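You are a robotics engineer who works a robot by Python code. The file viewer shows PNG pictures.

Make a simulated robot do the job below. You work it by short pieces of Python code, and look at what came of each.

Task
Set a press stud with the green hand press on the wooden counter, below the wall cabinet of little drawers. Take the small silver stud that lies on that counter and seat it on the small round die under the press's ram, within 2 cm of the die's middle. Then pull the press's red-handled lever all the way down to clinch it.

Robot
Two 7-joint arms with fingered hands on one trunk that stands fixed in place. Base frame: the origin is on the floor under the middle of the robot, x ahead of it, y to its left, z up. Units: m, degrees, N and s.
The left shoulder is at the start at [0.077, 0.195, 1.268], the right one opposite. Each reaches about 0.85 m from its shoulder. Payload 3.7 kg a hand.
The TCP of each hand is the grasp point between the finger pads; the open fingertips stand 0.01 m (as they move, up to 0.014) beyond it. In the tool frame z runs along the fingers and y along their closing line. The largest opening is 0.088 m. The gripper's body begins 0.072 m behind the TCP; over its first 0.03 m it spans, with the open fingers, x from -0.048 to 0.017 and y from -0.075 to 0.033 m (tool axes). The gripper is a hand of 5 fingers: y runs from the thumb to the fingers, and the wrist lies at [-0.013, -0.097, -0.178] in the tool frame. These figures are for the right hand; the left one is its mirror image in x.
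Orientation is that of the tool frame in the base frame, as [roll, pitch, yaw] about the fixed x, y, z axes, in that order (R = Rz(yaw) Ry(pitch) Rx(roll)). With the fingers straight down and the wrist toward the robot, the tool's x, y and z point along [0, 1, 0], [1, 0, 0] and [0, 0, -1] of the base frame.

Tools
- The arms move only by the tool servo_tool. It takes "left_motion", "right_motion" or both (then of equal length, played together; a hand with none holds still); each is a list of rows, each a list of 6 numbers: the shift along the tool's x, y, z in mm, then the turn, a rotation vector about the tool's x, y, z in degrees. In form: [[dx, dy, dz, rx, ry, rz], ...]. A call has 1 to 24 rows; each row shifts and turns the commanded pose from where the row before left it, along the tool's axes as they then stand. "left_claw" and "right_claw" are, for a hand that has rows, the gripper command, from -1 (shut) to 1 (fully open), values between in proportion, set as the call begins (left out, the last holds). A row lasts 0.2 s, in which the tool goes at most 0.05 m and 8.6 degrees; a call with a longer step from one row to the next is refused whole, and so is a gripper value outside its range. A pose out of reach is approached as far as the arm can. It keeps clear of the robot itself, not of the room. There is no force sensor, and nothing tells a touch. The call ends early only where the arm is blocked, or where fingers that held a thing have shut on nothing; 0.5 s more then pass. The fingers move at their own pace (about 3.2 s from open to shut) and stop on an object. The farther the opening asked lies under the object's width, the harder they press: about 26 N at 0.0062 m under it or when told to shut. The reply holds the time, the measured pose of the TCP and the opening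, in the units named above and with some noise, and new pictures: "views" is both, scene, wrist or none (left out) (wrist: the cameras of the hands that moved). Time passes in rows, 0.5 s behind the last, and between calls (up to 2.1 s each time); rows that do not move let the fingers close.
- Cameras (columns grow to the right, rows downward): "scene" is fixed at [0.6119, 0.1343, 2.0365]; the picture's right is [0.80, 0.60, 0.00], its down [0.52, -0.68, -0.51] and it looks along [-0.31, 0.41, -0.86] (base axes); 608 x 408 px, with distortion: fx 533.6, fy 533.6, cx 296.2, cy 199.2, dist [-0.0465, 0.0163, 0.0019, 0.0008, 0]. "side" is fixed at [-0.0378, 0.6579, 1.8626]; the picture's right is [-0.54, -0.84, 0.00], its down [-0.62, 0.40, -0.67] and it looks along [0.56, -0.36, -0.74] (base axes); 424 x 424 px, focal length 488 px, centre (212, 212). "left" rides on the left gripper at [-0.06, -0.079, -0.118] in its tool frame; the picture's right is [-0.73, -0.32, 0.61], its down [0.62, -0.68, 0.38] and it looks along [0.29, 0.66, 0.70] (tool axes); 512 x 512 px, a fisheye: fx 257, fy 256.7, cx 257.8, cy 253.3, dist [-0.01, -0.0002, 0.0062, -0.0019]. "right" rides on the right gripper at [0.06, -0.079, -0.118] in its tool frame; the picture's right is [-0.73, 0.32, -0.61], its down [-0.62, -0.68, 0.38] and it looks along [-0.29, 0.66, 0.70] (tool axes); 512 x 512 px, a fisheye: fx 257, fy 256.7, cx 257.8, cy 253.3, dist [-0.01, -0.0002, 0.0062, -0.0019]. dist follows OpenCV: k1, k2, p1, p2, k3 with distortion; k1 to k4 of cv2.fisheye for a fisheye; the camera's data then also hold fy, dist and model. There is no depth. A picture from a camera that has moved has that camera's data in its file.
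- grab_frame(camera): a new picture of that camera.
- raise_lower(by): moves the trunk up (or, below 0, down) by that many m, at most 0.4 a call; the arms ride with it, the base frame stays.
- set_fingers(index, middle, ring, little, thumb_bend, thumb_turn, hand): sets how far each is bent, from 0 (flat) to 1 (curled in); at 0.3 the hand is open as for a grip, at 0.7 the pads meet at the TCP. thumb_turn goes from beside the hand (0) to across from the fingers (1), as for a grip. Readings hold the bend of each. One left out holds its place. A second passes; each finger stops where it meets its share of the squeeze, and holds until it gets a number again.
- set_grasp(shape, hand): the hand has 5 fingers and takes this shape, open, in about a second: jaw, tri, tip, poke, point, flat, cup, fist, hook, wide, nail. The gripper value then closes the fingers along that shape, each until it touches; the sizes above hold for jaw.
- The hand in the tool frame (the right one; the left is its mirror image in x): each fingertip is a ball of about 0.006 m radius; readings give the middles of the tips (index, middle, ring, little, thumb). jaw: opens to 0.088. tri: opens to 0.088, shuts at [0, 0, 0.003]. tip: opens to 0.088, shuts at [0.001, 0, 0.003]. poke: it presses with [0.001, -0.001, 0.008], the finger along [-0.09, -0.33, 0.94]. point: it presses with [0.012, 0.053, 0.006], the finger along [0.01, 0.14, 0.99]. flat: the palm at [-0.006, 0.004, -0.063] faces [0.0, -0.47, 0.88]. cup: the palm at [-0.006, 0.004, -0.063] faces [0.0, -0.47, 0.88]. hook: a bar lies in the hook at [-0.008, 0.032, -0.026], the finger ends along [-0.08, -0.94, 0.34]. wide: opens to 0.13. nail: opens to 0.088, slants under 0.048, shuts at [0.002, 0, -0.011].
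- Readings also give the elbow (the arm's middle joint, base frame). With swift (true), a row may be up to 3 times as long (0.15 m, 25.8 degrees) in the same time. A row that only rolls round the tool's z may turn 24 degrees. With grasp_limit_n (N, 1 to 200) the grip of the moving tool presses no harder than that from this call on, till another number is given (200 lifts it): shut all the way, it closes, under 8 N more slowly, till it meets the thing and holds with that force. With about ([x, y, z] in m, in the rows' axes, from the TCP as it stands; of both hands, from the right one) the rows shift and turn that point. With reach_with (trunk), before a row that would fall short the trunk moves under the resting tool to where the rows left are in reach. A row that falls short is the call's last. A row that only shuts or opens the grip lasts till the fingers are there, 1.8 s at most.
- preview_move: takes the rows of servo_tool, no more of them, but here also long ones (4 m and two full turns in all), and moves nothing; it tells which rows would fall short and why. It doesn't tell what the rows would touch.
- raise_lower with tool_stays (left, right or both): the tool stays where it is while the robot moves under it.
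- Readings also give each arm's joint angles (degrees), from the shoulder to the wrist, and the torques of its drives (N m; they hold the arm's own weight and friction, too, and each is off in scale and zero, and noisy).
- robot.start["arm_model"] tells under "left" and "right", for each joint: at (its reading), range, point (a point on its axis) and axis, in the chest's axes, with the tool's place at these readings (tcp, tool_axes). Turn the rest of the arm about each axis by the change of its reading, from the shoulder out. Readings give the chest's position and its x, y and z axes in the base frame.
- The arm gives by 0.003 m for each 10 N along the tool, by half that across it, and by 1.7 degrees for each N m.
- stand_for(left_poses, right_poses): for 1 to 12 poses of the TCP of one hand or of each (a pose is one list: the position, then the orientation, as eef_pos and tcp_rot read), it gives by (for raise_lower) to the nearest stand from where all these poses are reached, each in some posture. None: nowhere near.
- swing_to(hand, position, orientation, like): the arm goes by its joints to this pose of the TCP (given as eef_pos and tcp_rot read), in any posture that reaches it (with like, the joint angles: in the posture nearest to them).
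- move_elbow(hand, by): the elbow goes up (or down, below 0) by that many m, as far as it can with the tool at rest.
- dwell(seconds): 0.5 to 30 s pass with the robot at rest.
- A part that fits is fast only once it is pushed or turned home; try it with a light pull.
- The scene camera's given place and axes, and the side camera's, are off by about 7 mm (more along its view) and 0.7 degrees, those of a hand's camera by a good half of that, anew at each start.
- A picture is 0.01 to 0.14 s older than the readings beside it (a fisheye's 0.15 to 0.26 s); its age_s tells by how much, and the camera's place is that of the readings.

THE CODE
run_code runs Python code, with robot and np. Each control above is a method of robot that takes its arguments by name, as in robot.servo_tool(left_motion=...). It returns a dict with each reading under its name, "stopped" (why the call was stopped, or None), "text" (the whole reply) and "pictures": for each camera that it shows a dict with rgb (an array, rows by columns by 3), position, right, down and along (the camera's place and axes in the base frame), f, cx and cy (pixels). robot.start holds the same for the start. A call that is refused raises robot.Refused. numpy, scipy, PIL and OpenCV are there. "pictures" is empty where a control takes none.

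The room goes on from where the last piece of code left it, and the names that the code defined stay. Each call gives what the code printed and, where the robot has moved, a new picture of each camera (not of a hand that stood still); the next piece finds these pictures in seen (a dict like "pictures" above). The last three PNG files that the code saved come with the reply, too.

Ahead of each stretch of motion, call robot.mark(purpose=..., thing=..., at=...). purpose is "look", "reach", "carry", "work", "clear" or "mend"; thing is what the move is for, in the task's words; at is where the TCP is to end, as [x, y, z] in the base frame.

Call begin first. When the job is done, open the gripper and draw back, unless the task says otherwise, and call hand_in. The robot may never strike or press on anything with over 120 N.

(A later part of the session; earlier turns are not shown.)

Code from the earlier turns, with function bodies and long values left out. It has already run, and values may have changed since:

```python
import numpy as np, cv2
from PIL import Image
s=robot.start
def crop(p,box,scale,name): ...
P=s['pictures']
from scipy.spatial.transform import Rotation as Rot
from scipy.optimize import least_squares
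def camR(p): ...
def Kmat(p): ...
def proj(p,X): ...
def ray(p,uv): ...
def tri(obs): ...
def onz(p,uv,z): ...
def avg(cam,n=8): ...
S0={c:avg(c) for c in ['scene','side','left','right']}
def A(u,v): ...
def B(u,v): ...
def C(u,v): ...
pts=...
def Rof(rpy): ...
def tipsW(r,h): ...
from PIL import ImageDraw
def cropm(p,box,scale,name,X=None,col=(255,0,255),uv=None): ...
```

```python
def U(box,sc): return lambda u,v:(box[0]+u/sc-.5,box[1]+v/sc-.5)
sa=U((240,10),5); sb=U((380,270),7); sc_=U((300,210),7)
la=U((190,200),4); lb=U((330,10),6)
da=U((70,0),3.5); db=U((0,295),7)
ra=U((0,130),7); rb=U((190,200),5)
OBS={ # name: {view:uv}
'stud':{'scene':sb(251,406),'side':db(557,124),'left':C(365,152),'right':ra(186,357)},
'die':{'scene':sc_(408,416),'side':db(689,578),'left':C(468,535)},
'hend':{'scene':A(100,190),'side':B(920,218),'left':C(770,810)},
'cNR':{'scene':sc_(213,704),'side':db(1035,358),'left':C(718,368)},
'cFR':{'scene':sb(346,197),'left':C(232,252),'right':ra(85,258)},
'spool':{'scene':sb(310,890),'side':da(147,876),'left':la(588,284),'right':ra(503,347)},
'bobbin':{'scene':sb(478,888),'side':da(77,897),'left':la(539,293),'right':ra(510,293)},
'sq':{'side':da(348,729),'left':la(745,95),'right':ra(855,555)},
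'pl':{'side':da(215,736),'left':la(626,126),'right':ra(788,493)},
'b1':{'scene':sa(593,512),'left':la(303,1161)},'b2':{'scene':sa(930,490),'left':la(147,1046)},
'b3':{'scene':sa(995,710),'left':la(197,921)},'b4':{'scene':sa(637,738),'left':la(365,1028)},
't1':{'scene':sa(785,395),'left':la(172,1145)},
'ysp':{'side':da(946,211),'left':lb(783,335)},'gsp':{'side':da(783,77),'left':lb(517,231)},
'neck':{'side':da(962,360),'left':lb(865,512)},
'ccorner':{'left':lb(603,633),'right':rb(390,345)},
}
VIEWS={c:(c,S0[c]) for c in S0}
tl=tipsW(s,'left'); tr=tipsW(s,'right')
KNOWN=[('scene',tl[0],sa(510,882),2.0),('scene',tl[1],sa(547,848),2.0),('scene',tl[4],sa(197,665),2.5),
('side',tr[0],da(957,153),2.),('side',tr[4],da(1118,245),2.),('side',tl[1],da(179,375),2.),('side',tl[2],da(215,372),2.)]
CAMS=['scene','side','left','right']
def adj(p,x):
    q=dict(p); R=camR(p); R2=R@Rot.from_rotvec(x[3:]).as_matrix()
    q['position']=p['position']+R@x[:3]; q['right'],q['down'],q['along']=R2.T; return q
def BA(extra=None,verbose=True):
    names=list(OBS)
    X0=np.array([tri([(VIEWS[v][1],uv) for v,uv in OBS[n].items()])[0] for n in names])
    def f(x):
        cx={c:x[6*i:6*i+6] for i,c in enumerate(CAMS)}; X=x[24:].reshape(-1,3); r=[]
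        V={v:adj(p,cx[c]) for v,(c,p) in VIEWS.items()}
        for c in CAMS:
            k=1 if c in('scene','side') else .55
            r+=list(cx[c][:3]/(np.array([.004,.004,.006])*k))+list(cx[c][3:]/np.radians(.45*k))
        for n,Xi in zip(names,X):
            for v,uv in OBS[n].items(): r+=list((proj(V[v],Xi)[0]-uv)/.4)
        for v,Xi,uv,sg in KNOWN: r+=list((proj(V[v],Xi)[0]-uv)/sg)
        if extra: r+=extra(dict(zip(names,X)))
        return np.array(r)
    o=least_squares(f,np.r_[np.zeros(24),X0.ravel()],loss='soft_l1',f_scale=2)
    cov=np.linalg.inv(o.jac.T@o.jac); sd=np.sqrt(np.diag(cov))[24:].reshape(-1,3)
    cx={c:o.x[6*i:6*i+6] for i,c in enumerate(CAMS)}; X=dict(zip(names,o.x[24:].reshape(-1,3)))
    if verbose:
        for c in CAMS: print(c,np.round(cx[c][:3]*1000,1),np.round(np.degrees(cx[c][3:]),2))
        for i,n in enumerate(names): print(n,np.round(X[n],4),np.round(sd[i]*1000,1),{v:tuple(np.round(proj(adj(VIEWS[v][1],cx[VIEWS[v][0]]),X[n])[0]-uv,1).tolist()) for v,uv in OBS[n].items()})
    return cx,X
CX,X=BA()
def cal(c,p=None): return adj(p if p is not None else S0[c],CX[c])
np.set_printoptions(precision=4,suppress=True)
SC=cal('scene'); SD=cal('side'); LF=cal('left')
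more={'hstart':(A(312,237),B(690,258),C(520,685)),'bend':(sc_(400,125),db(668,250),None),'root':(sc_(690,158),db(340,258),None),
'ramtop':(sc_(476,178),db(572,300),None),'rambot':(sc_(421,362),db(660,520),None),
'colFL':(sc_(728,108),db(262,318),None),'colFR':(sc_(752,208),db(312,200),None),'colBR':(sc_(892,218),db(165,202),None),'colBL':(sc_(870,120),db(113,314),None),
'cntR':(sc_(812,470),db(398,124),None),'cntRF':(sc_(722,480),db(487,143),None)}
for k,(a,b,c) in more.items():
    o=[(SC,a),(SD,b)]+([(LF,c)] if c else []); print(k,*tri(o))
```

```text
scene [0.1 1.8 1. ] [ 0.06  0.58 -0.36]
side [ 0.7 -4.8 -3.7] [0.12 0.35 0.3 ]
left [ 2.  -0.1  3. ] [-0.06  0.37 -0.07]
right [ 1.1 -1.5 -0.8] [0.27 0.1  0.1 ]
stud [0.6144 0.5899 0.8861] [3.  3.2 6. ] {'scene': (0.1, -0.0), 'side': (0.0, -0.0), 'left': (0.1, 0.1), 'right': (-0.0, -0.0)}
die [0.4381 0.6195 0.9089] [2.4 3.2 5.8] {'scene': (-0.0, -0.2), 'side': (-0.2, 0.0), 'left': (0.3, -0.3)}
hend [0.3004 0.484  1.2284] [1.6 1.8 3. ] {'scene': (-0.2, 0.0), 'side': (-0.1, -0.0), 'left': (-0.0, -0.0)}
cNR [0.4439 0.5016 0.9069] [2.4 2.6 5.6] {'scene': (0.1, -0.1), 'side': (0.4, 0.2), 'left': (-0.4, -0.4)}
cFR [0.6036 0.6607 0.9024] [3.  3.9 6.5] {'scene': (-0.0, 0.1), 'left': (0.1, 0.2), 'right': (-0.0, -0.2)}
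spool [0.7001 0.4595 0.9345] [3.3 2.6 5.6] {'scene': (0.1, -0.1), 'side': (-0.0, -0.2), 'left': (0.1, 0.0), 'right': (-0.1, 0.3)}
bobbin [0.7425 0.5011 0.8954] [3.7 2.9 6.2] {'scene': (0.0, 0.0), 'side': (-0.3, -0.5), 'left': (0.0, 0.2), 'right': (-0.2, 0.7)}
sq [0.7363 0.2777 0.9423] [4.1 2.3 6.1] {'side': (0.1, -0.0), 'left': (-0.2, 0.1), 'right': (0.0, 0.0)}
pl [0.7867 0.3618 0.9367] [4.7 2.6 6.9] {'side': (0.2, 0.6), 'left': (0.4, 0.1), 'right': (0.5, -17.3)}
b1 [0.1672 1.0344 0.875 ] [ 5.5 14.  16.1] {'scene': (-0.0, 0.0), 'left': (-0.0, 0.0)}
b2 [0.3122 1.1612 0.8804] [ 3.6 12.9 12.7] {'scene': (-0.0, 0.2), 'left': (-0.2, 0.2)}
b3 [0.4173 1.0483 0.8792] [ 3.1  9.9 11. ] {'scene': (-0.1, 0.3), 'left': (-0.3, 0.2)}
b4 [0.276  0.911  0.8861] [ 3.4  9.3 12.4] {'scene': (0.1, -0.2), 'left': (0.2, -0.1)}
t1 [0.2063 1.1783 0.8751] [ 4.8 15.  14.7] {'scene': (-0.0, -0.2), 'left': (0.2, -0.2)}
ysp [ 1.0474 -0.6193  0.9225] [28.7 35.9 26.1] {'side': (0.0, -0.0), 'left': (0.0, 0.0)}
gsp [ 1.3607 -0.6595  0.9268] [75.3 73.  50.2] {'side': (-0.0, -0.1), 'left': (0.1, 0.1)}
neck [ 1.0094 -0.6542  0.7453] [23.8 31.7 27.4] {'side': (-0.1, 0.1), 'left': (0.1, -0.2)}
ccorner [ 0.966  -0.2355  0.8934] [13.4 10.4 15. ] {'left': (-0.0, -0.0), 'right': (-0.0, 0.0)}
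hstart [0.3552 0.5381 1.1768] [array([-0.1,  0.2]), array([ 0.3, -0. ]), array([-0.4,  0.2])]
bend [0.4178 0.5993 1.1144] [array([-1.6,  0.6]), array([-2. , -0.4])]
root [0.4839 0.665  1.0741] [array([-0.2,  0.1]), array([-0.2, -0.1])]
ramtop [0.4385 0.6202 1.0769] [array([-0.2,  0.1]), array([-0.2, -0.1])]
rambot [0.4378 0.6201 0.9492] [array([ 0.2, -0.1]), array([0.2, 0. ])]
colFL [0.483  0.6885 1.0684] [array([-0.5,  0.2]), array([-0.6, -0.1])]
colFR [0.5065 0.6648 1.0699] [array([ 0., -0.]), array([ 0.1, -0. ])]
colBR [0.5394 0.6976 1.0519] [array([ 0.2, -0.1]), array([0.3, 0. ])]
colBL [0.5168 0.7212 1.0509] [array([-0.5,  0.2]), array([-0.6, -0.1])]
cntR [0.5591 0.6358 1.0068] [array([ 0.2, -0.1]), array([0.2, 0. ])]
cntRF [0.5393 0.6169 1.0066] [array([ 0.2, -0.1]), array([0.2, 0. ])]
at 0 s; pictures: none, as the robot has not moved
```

```python
del OBS['pl']['right']
OBS.update({'root':{'scene':sc_(690,158),'side':db(340,258)},'ramtop':{'scene':sc_(476,178),'side':db(572,300)},'rambot':{'scene':sc_(421,362),'side':db(660,520)},
'hstart':{'scene':A(312,237),'side':B(690,258),'left':C(520,685)}})
def extra(X):
    z=X['stud'][2]-.003
    return [(X[k][2]-z-.001)/.003 for k in ['b1','b2','b3','b4','t1','ccorner']]+[(X['cNR'][2]-X['cFR'][2])/.002]
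CX,X=BA(extra)
SC=cal('scene'); SD=cal('side'); LF=cal('left')
AM=s['arm_model']['left']
def FK(q,cp,cR,AM=AM):
    R=np.eye(3); t=np.zeros(3); pts=[]; axs=[]
    for i in range(7):
        p=np.array(AM['point'][i]); a=np.array(AM['axis'][i]); a=a/np.linalg.norm(a)
        pts.append(R@p+t); axs.append(R@a)
        Ri=Rot.from_rotvec(a*np.radians(q[i]-AM['at'][i])).as_matrix()
        t=t+R@(p-Ri@p); R=R@Ri
    tcp=R@np.array(AM['tcp'])+t; Rt=R@np.array(AM['tool_axes']).T
    return cp+cR@tcp, cR@Rt, np.array([cp+cR@p for p in pts]), np.array([cR@a for a in axs])
cp=np.array(s['chest position']); cR=np.array(s['chest axes']).T
print(FK(s['left_joint angles'],cp,cR))
def rows_between(p0,R0,poses):
    rows=[]
    for p,R in poses:
        rows.append(list(R0.T@(p-p0)*1000)+list(np.degrees(Rot.from_matrix(R0.T@R).as_rotvec()))); p0,R0=p,R
    return [[float(a) for a in r] for r in rows]
p0=np.array(s['left_eef_pos']); R0=Rof(s['left_tcp_rot'])
Rp=Rof([180,0,90+75])
r=robot.preview_move(left_motion=rows_between(p0,R0,[(X['stud']+[0,-.03,.3],Rp),(X['stud']+[0,0,0],Rp)]))
print(r)
print(robot.stand_for(left_poses=[list(X['stud'])+[180,0,165]]))
# counter front edge
zc=X['stud'][2]-.003
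print([onz(SC,uv,zc) for uv in [(240,95),(250,200),(272,400)]],[onz(SC,uv,zc) for uv in [(425,20),(500,215),(565,400)]])
```

```text
scene [0.3 2.4 1.5] [ 0.09  0.58 -0.49]
side [ 1.9 -4.7 -4.8] [0.12 0.26 0.31]
left [2.  0.2 3.2] [-0.07  0.3  -0.07]
right [ 1.  -1.7 -1.7] [0.19 0.08 0.17]
stud [0.6146 0.591  0.886 ] [3.  3.  5.9] {'scene': (0.1, -0.0), 'side': (0.1, -0.0), 'left': (0.1, 0.1), 'right': (0.0, -0.1)}
die [0.4383 0.6205 0.9085] [2.3 3.  5.6] {'scene': (0.0, -0.2), 'side': (-0.2, 0.0), 'left': (0.4, -0.3)}
hend [0.3005 0.4844 1.2278] [1.6 1.8 2.9] {'scene': (-0.1, -0.1), 'side': (-0.2, 0.0), 'left': (0.1, -0.1)}
cNR [0.4443 0.5026 0.9056] [2.3 2.5 5.5] {'scene': (0.1, -0.1), 'side': (0.4, 0.3), 'left': (-0.3, -0.4)}
cFR [0.6034 0.6607 0.9046] [2.9 3.5 5.7] {'scene': (-0.1, 0.1), 'left': (0.1, 0.1), 'right': (0.0, -0.4)}
spool [0.7005 0.4606 0.9343] [3.2 2.4 5.4] {'scene': (0.1, -0.0), 'side': (-0.0, -0.1), 'left': (0.1, 0.1), 'right': (-0.1, 0.1)}
bobbin [0.7429 0.5024 0.8954] [3.6 2.7 6. ] {'scene': (-0.0, 0.0), 'side': (-0.3, -0.5), 'left': (0.0, 0.2), 'right': (-0.2, 0.5)}
sq [0.7368 0.2785 0.9417] [3.9 2.2 5.7] {'side': (0.2, 0.1), 'left': (-0.1, 0.1), 'right': (0.1, -0.2)}
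pl [0.7853 0.3639 0.9414] [6.  2.6 8. ] {'side': (0.0, 0.0), 'left': (-0.0, -0.0)}
b1 [0.1697 1.0279 0.8836] [3.6 6.6 6.6] {'scene': (-0.1, -0.0), 'left': (-0.1, -0.1)}
b2 [0.3122 1.1587 0.8841] [3.3 7.6 6.5] {'scene': (0.0, 0.2), 'left': (-0.2, 0.2)}
b3 [0.4172 1.0457 0.8837] [3.  6.6 6.5] {'scene': (-0.1, 0.2), 'left': (-0.3, 0.1)}
b4 [0.2755 0.9126 0.8846] [3.  5.6 6.5] {'scene': (0.2, -0.2), 'left': (0.4, 0.0)}
t1 [0.2081 1.1709 0.8835] [3.7 7.8 6.5] {'scene': (-0.1, -0.2), 'left': (0.1, -0.3)}
ysp [ 1.0487 -0.6185  0.9217] [26.6 33.5 24.3] {'side': (-0.0, 0.0), 'left': (-0.0, -0.0)}
gsp [ 1.3638 -0.66    0.9253] [70.8 68.8 47.4] {'side': (-0.0, -0.1), 'left': (0.1, 0.1)}
neck [ 1.0102 -0.6523  0.7452] [22.1 29.7 25.6] {'side': (-0.1, 0.2), 'left': (0.1, -0.2)}
ccorner [ 0.9735 -0.2406  0.8843] [6.6 5.7 6.6] {'left': (0.0, 0.2), 'right': (0.2, -0.1)}
root [0.484  0.6659 1.0739] [2.1 3.  4.2] {'scene': (-0.1, 0.0), 'side': (-0.1, -0.0)}
ramtop [0.4386 0.6209 1.0765] [2.  2.7 4.1] {'scene': (-0.1, 0.1), 'side': (-0.1, -0.0)}
rambot [0.438  0.6212 0.9486] [2.3 2.9 5.2] {'scene': (0.2, -0.1), 'side': (0.2, 0.0)}
hstart [0.3553 0.5387 1.1763] [1.6 2.1 3.2] {'scene': (0.0, 0.2), 'side': (0.2, 0.0), 'left': (-0.3, 0.1)}
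(array([0.4047, 0.4473, 1.5015]), array([[-0.0005,  1.    , -0.0001],
       [ 1.    ,  0.0004, -0.0005],
       [-0.0006, -0.0001, -1.    ]]), array([[0.0761, 0.1256, 1.2694],
       [0.0761, 0.1956, 1.2694],
       [0.0714, 0.2793, 1.3238],
       [0.0841, 0.4652, 1.4667],
       [0.151 , 0.4815, 1.543 ],
       [0.3078, 0.4599, 1.6793],
       [0.3409, 0.4599, 1.6354]]), array([[ 0.    , -1.    ,  0.    ],
       [ 0.9964,  0.    ,  0.085 ],
       [ 0.0464, -0.8377, -0.5441],
       [ 0.6203,  0.4512, -0.6416],
       [-0.7505,  0.1036, -0.6527],
       [-0.0831, -0.9946, -0.0624],
       [-0.6017,  0.0002,  0.7987]]))
{'stopped': None, 'text': 'left hand would fall short: row 2 (row 2: joint 1, 2 at its end (1 is at the shoulder); short by 0.086 m and 0.0 degrees; another posture of the arm reaches the last pose; with reach_with the robot looks for a place from which the rows are in reach)\nleft fingertips at the last pose, as now bent (base frame): [[0.631, 0.637, 0.884], [0.618, 0.641, 0.883], [0.604, 0.645, 0.886], [0.591, 0.646, 0.902], [0.601, 0.542, 0.885]]', 'left hand would fall short': 'row 2 (row 2: joint 1, 2 at its end (1 is at the shoulder); short by 0.086 m and 0.0 degrees; another posture of the arm reaches the last pose; with reach_with the robot looks for a place from which the rows are in reach)', 'left fingertips at the last pose, as now bent (base frame)': [[0.631, 0.637, 0.884], [0.618, 0.641, 0.883], [0.604, 0.645, 0.886], [0.591, 0.646, 0.902], [0.601, 0.542, 0.885]], 'pictures': {}}
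{'stopped': None, 'text': 'by: -0.2', 'by': -0.2, 'pictures': {}}
[array([-0.1325,  0.8732,  0.883 ]), array([0.1148, 0.6216, 0.883 ]), array([0.4579, 0.2797, 0.883 ])] [array([0.1255, 1.4815, 0.883 ]), array([0.6366, 0.97  , 0.883 ]), array([0.9457, 0.6486, 0.883 ])]
at 0 s; pictures: scene, side
```

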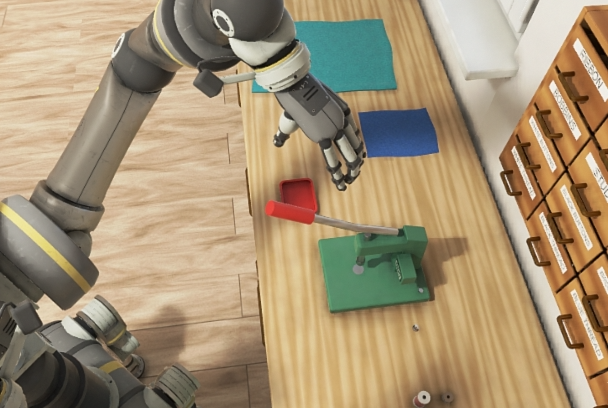

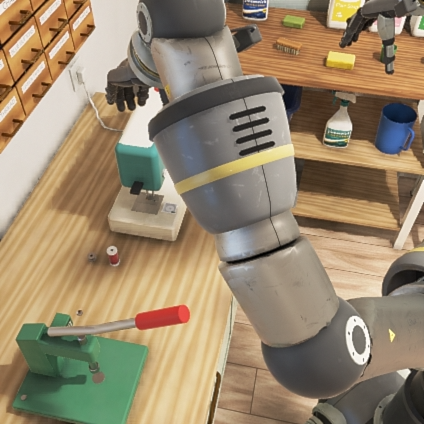

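```python
uu=np.array([1,1,0])/2**.5; vv=np.array([-1,1,0])/2**.5; Z=np.array([0,0,1.]); PB=np.array([uu,vv,Z]).T
die=X['die'].copy(); stud=X['stud'].copy()
def toP(x): return (np.array(x)-die)@PB
def frP(a): return die+PB@np.array(a,float)
def Rhand(psi,ty=0,tx=0):
    # psi: heading of tool y from u toward v; ty: lean of the hand toward the little finger; tx: lean back toward the wrist
    return Rof([180,0,135+psi])@Rot.from_rotvec(np.radians([-tx,-ty,0])).as_matrix()
print(toP(die+Rhand(90,30,0)@[0,0,-.1]),toP(die+Rhand(90,0,30)@[0,0,-.1]))
RNG=np.array(AM['range'])
def IK(p,R,q0,cp,cR,elb=None,w=1e-3):
    def f(q):
        t,Rt,pts,_=FK(q,cp,cR)
        r=list((t-p)*1000)+list(np.degrees(Rot.from_matrix(R.T@Rt).as_rotvec())*3)+list((q-q0)*w)
        if elb is not None: r+=list((pts[3]-elb)*10)
        return r
    o=least_squares(f,np.clip(q0,RNG[:,0]+1,RNG[:,1]-1),bounds=(RNG[:,0],RNG[:,1]),max_nfev=60)
    return o.x,np.linalg.norm(o.fun[:6])
for k in ['stud','hend','hstart','root','rambot','ramtop','spool','bobbin','cNR','cFR']: print(k,toP(X[k]))
def rpy(R): return [float(a) for a in Rot.from_matrix(R).as_euler('xyz',degrees=True)]
def pose(p,R): return [float(a) for a in p]+rpy(R)
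for psi in [0,20,40,60,90]:
    print(psi,[robot.stand_for(left_poses=[pose(stud,Rhand(psi,ty))])['by'] for ty in (0,10,20)], robot.stand_for(left_poses=[pose(die,Rhand(psi,30))])['by'])
for d in np.arange(.6,1.0,.03):
    print(round(d,2),[robot.stand_for(left_poses=[pose([d,.195,z],Rof([180,0,90]))])['by'] for z in (.7,.8,.886,1.0,1.1)])
```

```text
[-0.05   -0.      0.0866] [-0.     -0.05    0.0866]
stud [ 0.1038 -0.1455 -0.0225]
hend [-0.1937  0.0012  0.3194]
hstart [-0.1165  0.0008  0.2678]
root [ 0.0643 -0.0002  0.1654]
rambot [0.0002 0.0007 0.0401]
ramtop [0.0005 0.0001 0.168 ]
spool [ 0.0723 -0.2985  0.0258]
bobbin [ 0.1318 -0.2989 -0.013 ]
cNR [-0.0791 -0.0876 -0.0028]
cFR [ 0.1451 -0.0883 -0.0038]
0 [-0.2, -0.2, -0.2] -0.1
20 [-0.2, -0.1, -0.1] 0.0
40 [-0.2, -0.2, -0.1] 0.0
60 [-0.2, -0.2, -0.1] 0.0
90 [-0.2, -0.2, -0.2] 0.0
0.6 [-0.1, 0.0, 0.0, 0.0, 0.0]
0.63 [-0.1, -0.1, 0.0, 0.0, 0.0]
0.66 [-0.1, -0.1, -0.1, 0.0, 0.0]
0.69 [-0.2, -0.1, -0.1, -0.1, 0.0]
0.72 [-0.2, -0.1, -0.1, -0.1, -0.1]
0.75 [-0.2, -0.2, -0.1, -0.1, -0.1]
0.78 [-0.2, -0.2, -0.2, -0.2, -0.2]
0.81 [-0.2, -0.2, -0.2, -0.2, -0.2]
0.84 [-0.2, -0.2, -0.2, -0.2, -0.2]
0.87 [-0.2, -0.2, -0.2, -0.2, -0.2]
0.9 [-0.2, -0.2, -0.2, -0.2, -0.2]
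0.93 [None, -0.2, -0.2, -0.2, None]
0.96 [None, None, None, None, None]
0.99 [None, None, None, None, None]
at 0 s; pictures: scene, side
```

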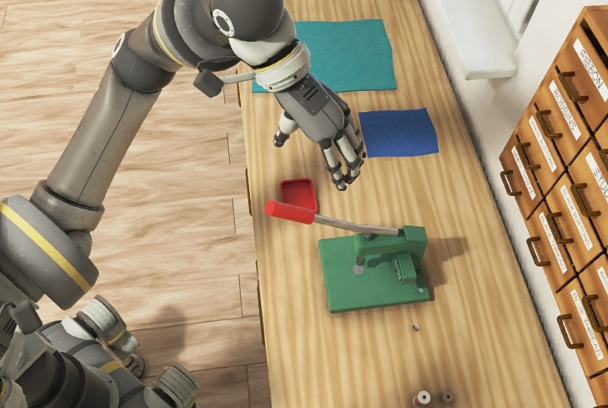

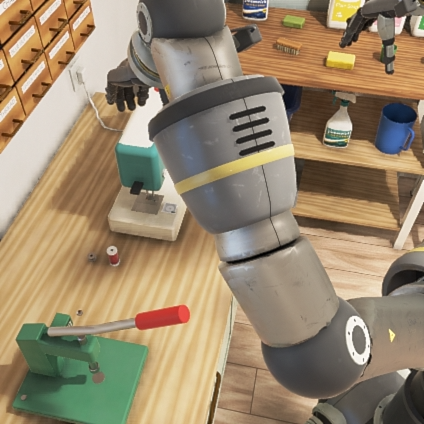

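```python
robot.mark(purpose="reach",thing="small silver stud",at=[float(a) for a in stud])
r=robot.set_grasp(shape='nail',hand='left')
print(r['text'])
S1={c:avg(c,4) for c in ['scene','side','left']}
cropm(cal('scene',S1['scene']),(250,50,390,210),6,'a.png',tipsW(r,'left'))
cropm(cal('side',S1['side']),(90,20,200,130),8,'b.png',tipsW(r,'left'))
cropm(cal('left',S1['left']),(0,150,350,450),3,'c.png',tipsW(r,'left'))
```

```text
t: 0.9
left_eef_pos: [0.4062, 0.4464, 1.5]
left_tcp_rot: [180.0, -0.1, 89.9]
left_gripper_width: 0.0874
left_shape: nail
left_bend: [0.31, 0.9, 0.92, 0.93, 0.33, 0.97]
left_fingertips: [[-0.0002, 0.0485, 0.0023], [0.0073, -0.0031, -0.0354], [0.021, -0.0073, -0.0419], [0.0312, -0.0071, -0.0473], [0.0008, -0.0505, 0.0013]]
left_joint angles: [10.0, 123.1, 34.3, 76.5, 117.3, -94.0, 6.0]
left_joint torques: [4.14, 14.79, 6.2, -2.44, 0.01, 0.41, 0.22]
left_elbow: [0.0843, 0.4637, 1.4634]
right_eef_pos: [0.4294, 0.0474, 1.4515]
right_tcp_rot: [-180.0, -0.1, 90.0]
right_gripper_width: 0.0878
right_shape: jaw
right_bend: [0.3, 0.3, 0.3, 0.3, 0.3, 0.97]
right_fingertips: [[0.0051, 0.0494, 0.0025], [-0.0086, 0.0504, 0.0036], [-0.0236, 0.0505, -0.0004], [-0.036, 0.0479, -0.0153], [0.0, -0.0499, 0.001]]
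right_joint angles: [145.5, 15.0, -84.4, 89.2, -77.0, 99.0, -104.1]
right_joint torques: [9.66, 2.61, 6.55, -5.1, -0.51, -0.22, -0.03]
right_elbow: [0.2848, -0.2531, 1.5228]
trunk travel left (down, up): [-0.286, 0.129]
chest position: [0.0562, 0.0006, 1.2712]
chest axes: [[0.996, 0.0, -0.0893], [0.0, 1.0, 0.0], [0.0893, 0.0, 0.996]]
at 1 s; pictures: scene, side, a.png, b.png, c.png
```

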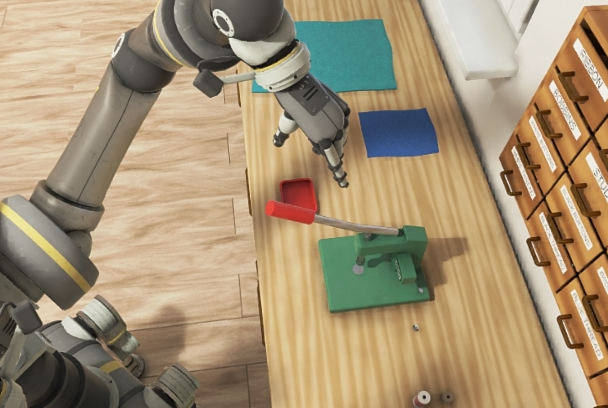

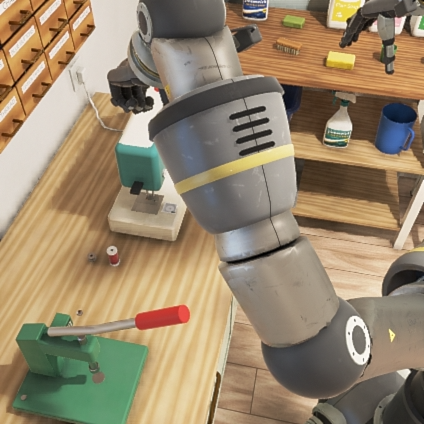

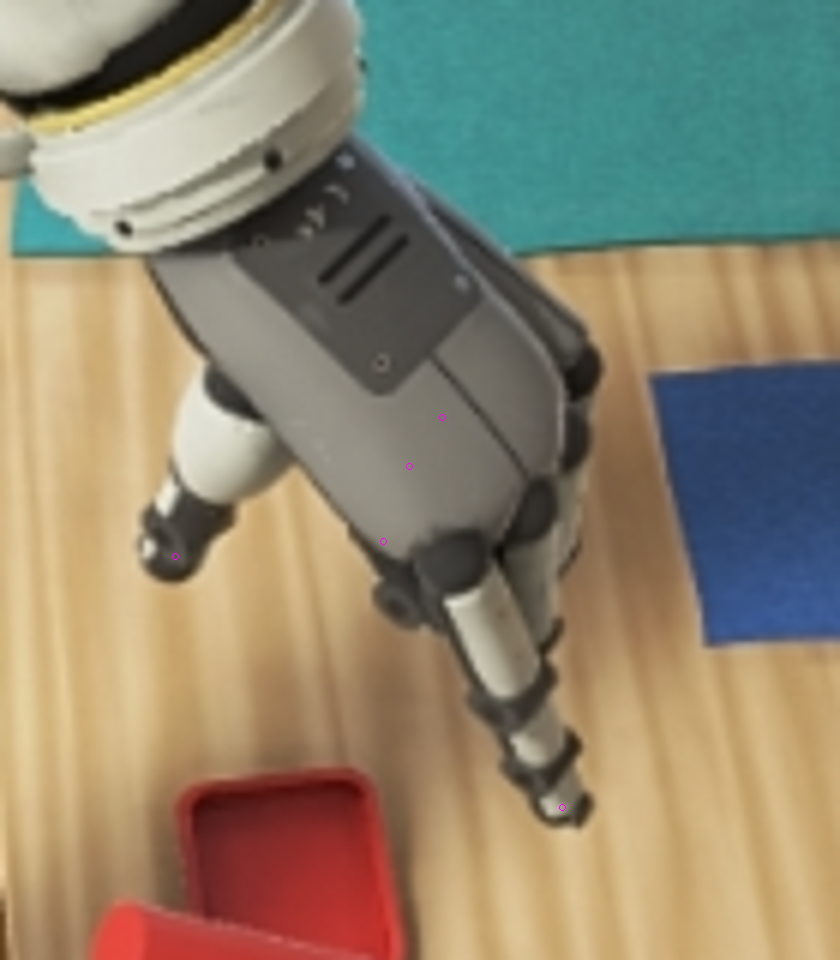

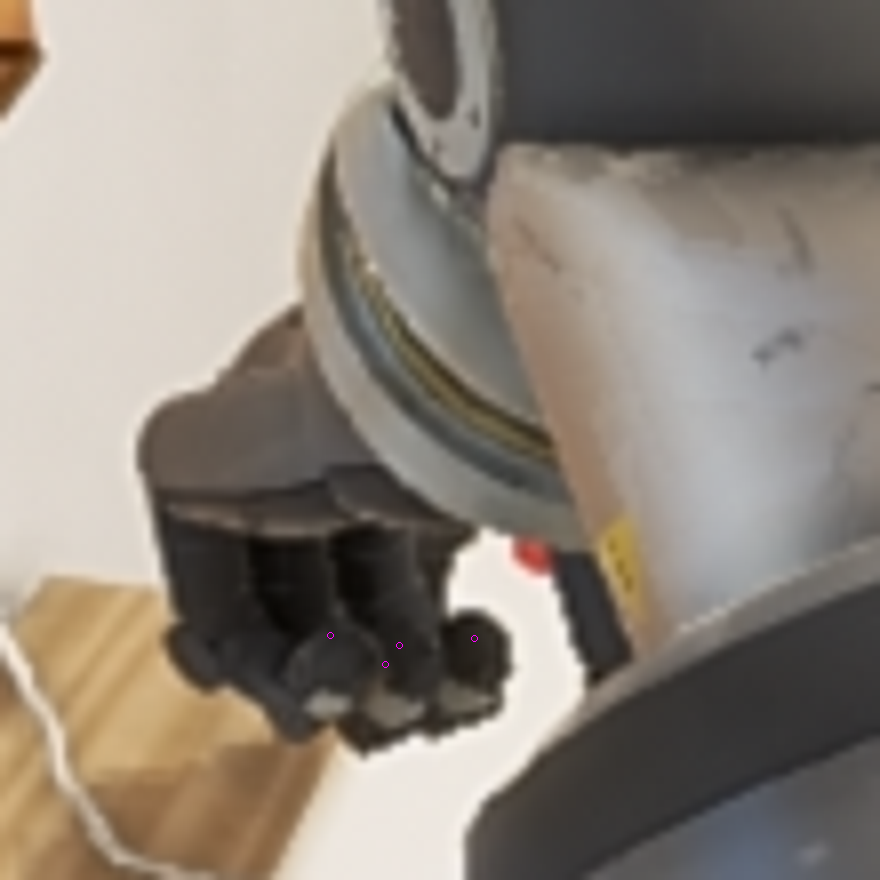

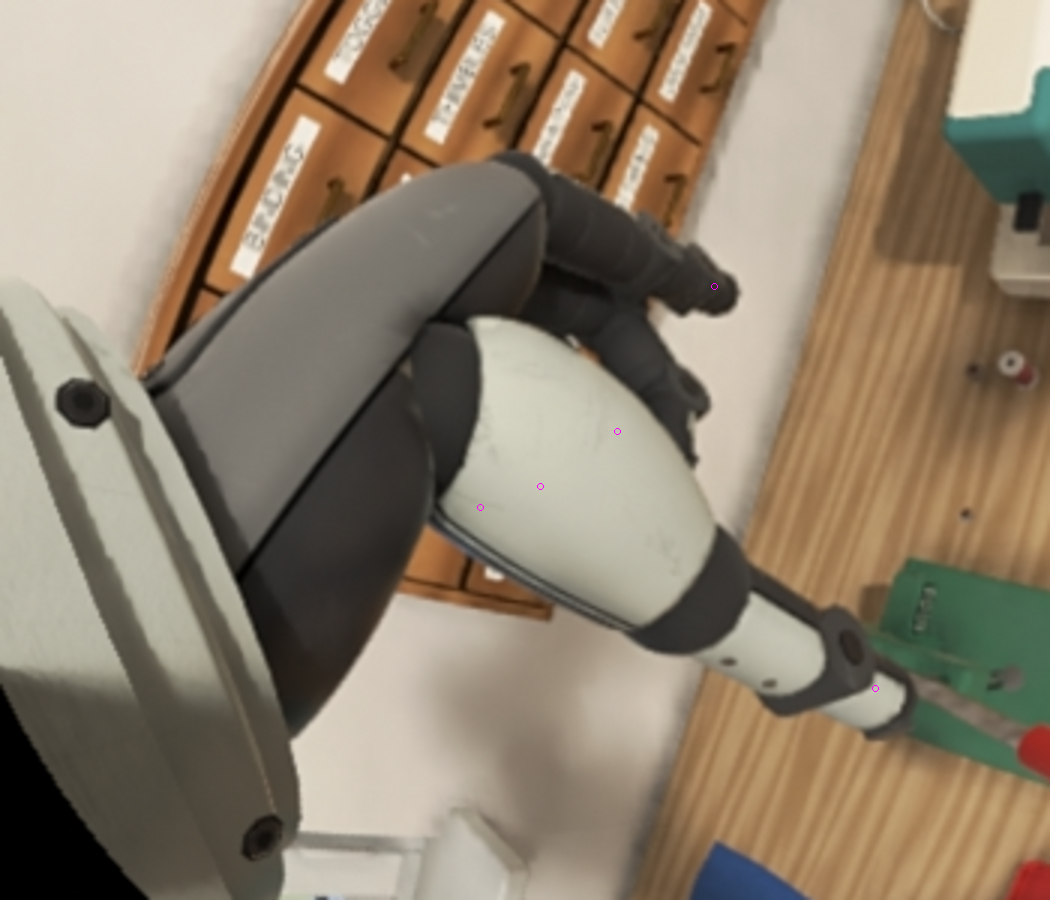

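```python
pT=np.array(r['left_eef_pos']); RT=Rof(r['left_tcp_rot'])
def toT(x): return (x-pT)@RT
c1,c2,c3=cal('scene',S1['scene']),cal('side',S1['side']),cal('left',S1['left'])
a_=U((250,50),6); b_=U((90,20),8); c_=U((0,150),3)
for n,a,c in [('iMCP',(455,560),(520,190)),('iPIP',(512,700),(655,255)),('iDIP',(540,765),(690,278)),('itip',(562,806),(714,289)),('mDIP',(398,600),(690,395)),('tMCP',(195,510),(700,600)),('tIP',(170,545),(820,665)),('tCMC',(245,390),(450,390))]:
    x,e=tri([(c1,a_(*a)),(c3,c_(*c))]); print(n,toT(x),e)
def onx(p,uv,x):
    d=RT.T@ray(p,uv); o=toT(p['position']); return o+d*(x-o[0])/d[0]
def ony(p,uv,y):
    d=RT.T@ray(p,uv); o=toT(p['position']); return o+d*(y-o[1])/d[1]
for n,uv,x in [('ltip',(332,655),.0312),('lPIP',(200,650),.038),('lDIP',(295,710),.034),('rDIP',(370,718),.022),('mDIP',(445,705),.008),('mtip',(474,648),.0073)]:
    print(n,onx(c2,b_(uv[0],uv[1]-13),x))
```

```text
iMCP [-0.008   0.0225 -0.065 ] [array([-0.3,  0.6]), array([-1.6,  0.5])]
iPIP [-0.0043  0.0357 -0.0271] [array([-0.5,  0.8]), array([-1.7,  0.5])]
iDIP [-0.0016  0.0429 -0.0097] [array([ 0. , -0.1]), array([ 0.1, -0.1])]
itip [0.0001 0.0482 0.0024] [array([-0. , -0.1]), array([ 0.1, -0.1])]
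mDIP [ 0.0013  0.0037 -0.0248] [array([-1.1,  1.7]), array([-4.3,  1.5])]
tMCP [-0.0049 -0.0382 -0.0364] [array([ 1.4, -3.4]), array([ 9.8, -4.6])]
tIP [-0.0029 -0.0469 -0.0134] [array([ 1.1, -2. ]), array([ 5.7, -2.3])]
tCMC [-0.0087 -0.0253 -0.0793] [array([-0.1,  0.2]), array([-0.7,  0.3])]
ltip [ 0.0312 -0.0074 -0.0464]
lPIP [ 0.038   0.0266 -0.0301]
lDIP [ 0.034   0.0027 -0.0321]
rDIP [ 0.022   0.0041 -0.0251]
mDIP [ 0.008   0.0082 -0.0196]
mtip [ 0.0073 -0.003  -0.0359]
at 1 s; pictures: none, as the robot has not moved
```

```python
def maxd(z,ok):
    lo,hi=.3,1.1
    for _ in range(8):
        m=(lo+hi)/2; b=robot.stand_for(left_poses=[pose([m,.183,z],Rof([180,0,90]))])['by']
        if b is not None and ok(b): lo=m
        else: hi=m
    return lo
for name,ok,zs in [('0',lambda b:abs(b)<.01,(.8,.95,1.1)),('-.1',lambda b:b>-.11,(.7,.85,1.0,1.1)),('-.2',lambda b:b>-.21,(.65,.8,.95,1.1))]:
    W=np.array([[maxd(z,ok)-.097,z+.178] for z in zs])
    o=least_squares(lambda x:np.linalg.norm(W-x[:2],axis=1)-x[2],[.1,1.2,.55]); print(name,W.tolist(),o.x,o.fun)
```

```text
0 [[0.5061250000000002, 0.978], [0.574875, 1.128], [0.5936250000000001, 1.278]] [0.0741 1.2668 0.5197] [0. 0. 0.]
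-.1 [[0.5811250000000001, 0.8779999999999999], [0.649875, 1.028], [0.668625, 1.178], [0.6561250000000001, 1.278]] [0.1531 1.1654 0.5155] [ 0.     -0.0001  0.0001 -0.0001]
-.2 [[0.7998750000000001, 0.8280000000000001], [0.837375, 0.978], [0.8405, 1.128], [0.8030000000000002, 1.278]] [0.2202 1.0579 0.6233] [ 0.0003 -0.001   0.001  -0.0003]
at 1 s; pictures: scene, side
```

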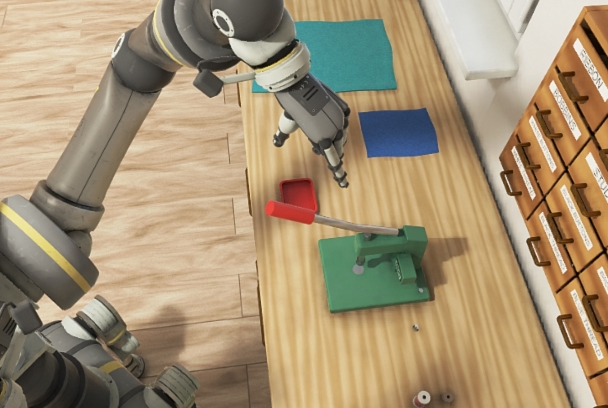

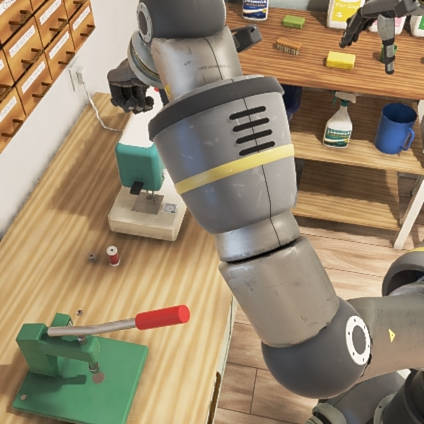

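```python
def chest(by):
    sx=np.interp(-by,[0,.1,.2,.28],[.076,.153,.22,.265]); pit=np.radians(5.13-75*by)
    R=Rot.from_rotvec([0,pit,0]).as_matrix(); sh=np.array([sx,.1956,1.269+by*1.03])
    return sh-R@[.02,.195,0],R
def segd(P,a,b):
    t=np.clip((P-a)@(b-a)/((b-a)@(b-a)),0,1); return np.linalg.norm(P-a-t[:,None]*(b-a),axis=1)
def boxd(P,lo,hi):
    d=np.maximum(np.array(lo)-P,P-np.array(hi)); return np.linalg.norm(np.maximum(d,0),axis=1)+np.minimum(d.max(1),0)
def arm_spheres(q,cp,cR):
    t,R,pts,ax=FK(q,cp,cR); S=[]
    for a in np.linspace(0,1,9): S.append((*(pts[1]*(1-a)+pts[3]*a),.055))
    for a in np.linspace(0,1,4): S.append((*(pts[3]*(1-a)+pts[4]*a),.055))
    for a in np.linspace(0,1,8): S.append((*(pts[4]*(1-a)+pts[5]*a),.066 if a<.6 else .046))
    S.append((*(t+R@[.013,-.055,-.122]),.045)); S.append((*(t+R@[-.06,-.085,-.125]),.025))
    return np.array(S),t,R,pts
def clear(q,cp,cR):
    S,t,R,pts=arm_spheres(q,cp,cR); Pp=toP(S[:,:3]); rad=S[:,3]
    d={'handle':segd(Pp,np.array([-.194,0,.319]),np.array([-.1165,0,.268]))-.014,
       'lever':np.minimum(segd(Pp,np.array([-.1165,0,.268]),np.array([-.029,0,.206])),segd(Pp,np.array([.064,0,.165]),np.array([-.029,0,.206])))-.008,
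       'head':boxd(Pp,[-.022,-.019,.09],[.13,.019,.165]),'cnt':boxd(Pp,[.068,-.075,0],[.1,0,.1]),
       'counter':boxd(Pp,[-.23,-1,-.9],[.39,1,-.024]),'sew':boxd(Pp,[-.08,-.8,-.03],[.13,-.37,.3])}
    return {k:round(float((v-rad).min()),3) for k,v in d.items()}
q_start=np.array(r['left_joint angles']); cp0,cR0=chest(0)
rng=np.random.default_rng(0)
def sols(p,R,cp,cR,n=40):
    out=[]
    for i in range(n):
        q0=rng.uniform(RNG[:,0],RNG[:,1]); q,e=IK(p,R,q0,cp,cR)
        if e<.5: out.append(q)
    return out
def pathinfo(qa,qb,cp,cR):
    m=1; dev=0; ta=FK(qa,cp,cR)[0]; tb=FK(qb,cp,cR)[0]; umax=-1; zmin=9
    for a in np.linspace(0,1,25):
        q=qa*(1-a)+qb*a; m=min(m,min(clear(q,cp,cR).values())); t=FK(q,cp,cR)[0]; dev=max(dev,segd(t[None],ta,tb)[0]); umax=max(umax,toP(t)[0])
        m=min(m,segd(toP(t)[None],np.array([-.194,0,.319]),np.array([.064,0,.165]))[0]-.07)
    return round(m,3),round(dev,3),round(umax,3)
ph=frP([0.0,-.17,.30]); Rh=Rhand(55)
L=sols(ph,Rh,cp0,cR0,70)
L.sort(key=lambda q:np.abs(q-q_start).max())
for q in L: print(np.round(q),np.round(np.abs(q-q_start).max()),toP(FK(q,cp0,cR0)[2][3]),pathinfo(q_start,q,cp0,cR0))
```

```text
[ -66.  121.   82.   76.   62. -114.  106.] 100.0 [-0.2327  0.0113  0.4208] (0.041, np.float64(0.036), np.float64(0.0))
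[-32. 147.   7.  76. 110. -77. 109.] 103.0 [-0.2942 -0.0545  0.5671] (np.float64(0.119), np.float64(0.037), np.float64(0.0))
[-32. 147.   7.  76. 110. -77. 109.] 103.0 [-0.2942 -0.0545  0.5671] (np.float64(0.119), np.float64(0.037), np.float64(0.0))
[-32. 147.   7.  76. 110. -77. 109.] 103.0 [-0.2942 -0.0545  0.5671] (np.float64(0.119), np.float64(0.037), np.float64(-0.0))
[-32. 145.  10.  76. 107. -80. 110.] 104.0 [-0.2893 -0.0459  0.5609] (np.float64(0.119), np.float64(0.035), np.float64(0.0))
[ -50.  125.   56.   76.   75. -105.  110.] 104.0 [-0.2442  0.0096  0.4661] (0.084, np.float64(0.027), np.float64(0.0))
[-33. 141.  15.  76. 102. -83. 111.] 105.0 [-0.2822 -0.0343  0.5509] (np.float64(0.119), np.float64(0.033), np.float64(0.0))
[-34. 139.  18.  76.  99. -85. 111.] 105.0 [-0.2777 -0.0274  0.5437] (np.float64(0.119), np.float64(0.031), np.float64(0.0))
[-38. 134.  30.  76.  91. -92. 112.] 106.0 [-0.2648 -0.0098  0.5197] (np.float64(0.119), np.float64(0.028), np.float64(0.0))
[ 112.   59.  -96.   76.   60. -115.  106.] 130.0 [-0.2318  0.0108  0.4164] (np.float64(-0.024), np.float64(0.183), np.float64(0.0))
[ 112.   59.  -96.   76.   60. -115.  106.] 130.0 [-0.2318  0.0108  0.4164] (np.float64(-0.024), np.float64(0.183), np.float64(0.0))
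[ 112.   59.  -96.   76.   60. -115.  106.] 130.0 [-0.2318  0.0108  0.4164] (np.float64(-0.024), np.float64(0.183), np.float64(0.0))
[ 112.   59.  -96.   76.   60. -115.  106.] 130.0 [-0.2318  0.0108  0.4164] (np.float64(-0.024), np.float64(0.183), np.float64(0.0))
[ 112.   59.  -96.   76.   60. -115.  106.] 130.0 [-0.2318  0.0108  0.4164] (np.float64(-0.024), np.float64(0.183), np.float64(0.0))
[ 112.   59.  -96.   76.   60. -115.  106.] 130.0 [-0.2318  0.0108  0.4164] (np.float64(-0.024), np.float64(0.183), np.float64(0.0))
[ 112.   59.  -96.   76.   60. -115.  106.] 130.0 [-0.2318  0.0108  0.4164] (np.float64(-0.024), np.float64(0.183), np.float64(0.0))
[140.   3. 145.  76. 164. -54.  82.] 130.0 [-0.3548 -0.1986  0.5776] (np.float64(-0.059), np.float64(0.577), np.float64(0.0))
[140.   3. 145.  76. 164. -54.  82.] 130.0 [-0.3548 -0.1986  0.5776] (np.float64(-0.059), np.float64(0.577), np.float64(-0.0))
[141.   4. 147.  76. 161. -54.  84.] 131.0 [-0.3525 -0.1912  0.5805] (np.float64(-0.06), np.float64(0.583), np.float64(-0.0))
[ 118.   58. -104.   76.   65. -112.  107.] 138.0 [-0.2347  0.0119  0.4304] (np.float64(-0.023), np.float64(0.18), np.float64(0.0))
[ 120.   58. -107.   76.   66. -111.  108.] 142.0 [-0.236  0.012  0.436] (np.float64(-0.023), np.float64(0.179), np.float64(0.0))
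[ 134.   -4.  132.   76.    3.   53. -109.] 147.0 [-0.3646 -0.2362  0.5554] (-0.051, np.float64(0.621), np.float64(0.066))
[ 122.  -11.  111.   76.   32.   57. -128.] 151.0 [-0.3709 -0.2842  0.5006] (-0.06, np.float64(0.541), np.float64(0.084))
[ 118.  -13.  104.   76.   40.   60. -132.] 154.0 [-0.3702 -0.2938  0.4816] (-0.063, np.float64(0.519), np.float64(0.087))
[ 129.   55. -123.   76.   74. -106.  110.] 157.0 [-0.2433  0.0101  0.4631] (np.float64(-0.021), np.float64(0.171), np.float64(0.0))
[ 130.   55. -125.   76.   76. -104.  110.] 160.0 [-0.245   0.0091  0.4686] (np.float64(-0.02), np.float64(0.169), np.float64(0.0))
[  72.   12.   22.   76.  -60. -115.   39.] 178.0 [-0.2822 -0.2066  0.2606] (-0.066, np.float64(0.27), np.float64(0.058))
[  91.   -9.   62.   76.   80.   85. -147.] 179.0 [-0.3412 -0.2995  0.3506] (-0.063, np.float64(0.405), np.float64(0.107))
[  74.    8.   28.   76.  -67. -111.   36.] 184.0 [-0.2916 -0.2255  0.268 ] (-0.061, np.float64(0.278), np.float64(0.065))
[  74.    8.   28.   76.  -67. -111.   36.] 184.0 [-0.2916 -0.2255  0.268 ] (-0.061, np.float64(0.278), np.float64(0.065))
[  75.    7.   29.   76.  -69. -109.   36.] 186.0 [-0.2945 -0.231   0.2707] (-0.061, np.float64(0.281), np.float64(0.067))
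[  80.   -1.   42.   76.   98.   99. -147.] 193.0 [-0.315  -0.2663  0.2972] (-0.066, np.float64(0.371), np.float64(0.116))
[  78.    2.   36.   76.  -76. -104.   34.] 193.0 [-0.3057 -0.251   0.2837] (-0.064, np.float64(0.292), np.float64(0.076))
[-33. 142.  15.  76. -77.  83. -69.] 195.0 [-0.2829 -0.0354  0.5519] (np.float64(0.119), np.float64(0.286), np.float64(0.059))
[-34. 140.  18.  76. -80.  85. -69.] 198.0 [-0.2781 -0.0281  0.5445] (np.float64(0.119), np.float64(0.286), np.float64(0.057))
[  75.    6.   31.   76.  109.  108. -145.] 202.0 [-0.2973 -0.2361  0.2736] (-0.063, np.float64(0.357), np.float64(0.122))
[  75.    6.   31.   76.  110.  109. -145.] 203.0 [-0.2964 -0.2346  0.2727] (-0.062, np.float64(0.356), np.float64(0.122))
[  74.    7.   28.   76.  112.  110. -144.] 204.0 [-0.2926 -0.2274  0.2689] (-0.061, np.float64(0.353), np.float64(0.124))
[ 84.  -5.  49.  76. -89. -94.  33.] 206.0 [-0.3255 -0.2813  0.3155] (-0.067, np.float64(0.316), np.float64(0.088))
[-39. 132.  33.  76. -91.  94. -68.] 209.0 [-0.2616 -0.0059  0.5126] (np.float64(0.119), np.float64(0.286), np.float64(0.053))
[  72.   12.   22.   76.  120.  115. -142.] 209.0 [-0.2822 -0.2066  0.2605] (-0.066, np.float64(0.347), np.float64(0.128))
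[ 132.   54. -128.   76. -103.  103.  -69.] 220.0 [-0.2469  0.0079  0.4744] (0.003, np.float64(0.326), np.float64(0.147))
[  93.  -11.   66.   76. -103.  -82.   34.] 220.0 [-0.3455 -0.3033  0.3624] (-0.064, np.float64(0.355), np.float64(0.095))
[ 119.   58. -106.   76. -115.  112.  -72.] 232.0 [-0.2354  0.012   0.4331] (0.004, np.float64(0.327), np.float64(0.127))
[ 115.   58. -100.   76. -117.  114.  -73.] 235.0 [-0.2333  0.0115  0.4237] (0.003, np.float64(0.326), np.float64(0.122))
[ 112.   59.  -96.   76. -120.  115.  -74.] 237.0 [-0.2319  0.0108  0.4165] (0.002, np.float64(0.325), np.float64(0.119))
[ 112.   59.  -96.   76. -120.  115.  -74.] 237.0 [-0.2319  0.0108  0.4165] (0.002, np.float64(0.325), np.float64(0.119))
[ 105.  -14.   85.   76. -120.  -70.   39.] 238.0 [-0.362  -0.3089  0.4218] (-0.065, np.float64(0.412), np.float64(0.089))
[ 108.  -14.   90.   76. -125.  -67.   41.] 242.0 [-0.3649 -0.307   0.437 ] (-0.062, np.float64(0.429), np.float64(0.085))
[ 125.  -10.  117.   76. -155.  -56.   57.] 273.0 [-0.3705 -0.2739  0.5163] (-0.054, np.float64(0.528), np.float64(0.039))
at 1 s; pictures: none, as the robot has not moved
```

```python
I3=np.eye(3); O3=np.zeros(3)
t0,Rt0,pts0,ax0=FK(np.zeros(7),O3,I3); print(pts0,ax0,Rt0,Rt0.T@(pts0[5]-t0))
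```

```text
[[ 0.02    0.125   0.    ]
 [ 0.02    0.195   0.    ]
 [ 0.02    0.195  -0.0999]
 [ 0.05    0.195  -0.3328]
 [ 0.02    0.195  -0.4311]
 [ 0.02    0.1951 -0.6401]
 [ 0.02    0.1951 -0.6951]] [[ 0.     -1.      0.    ]
 [ 1.      0.      0.0001]
 [-0.0001 -0.      1.    ]
 [ 0.     -1.     -0.0001]
 [-0.     -0.      1.    ]
 [ 0.0001 -1.     -0.    ]
 [-0.0001  0.      1.    ]] [[-0.0003  0.7987 -0.6018]
 [ 1.      0.0002 -0.0001]
 [ 0.     -0.6018 -0.7987]] [ 0.0126 -0.0969 -0.1779]
at 1 s; pictures: none, as the robot has not moved
```

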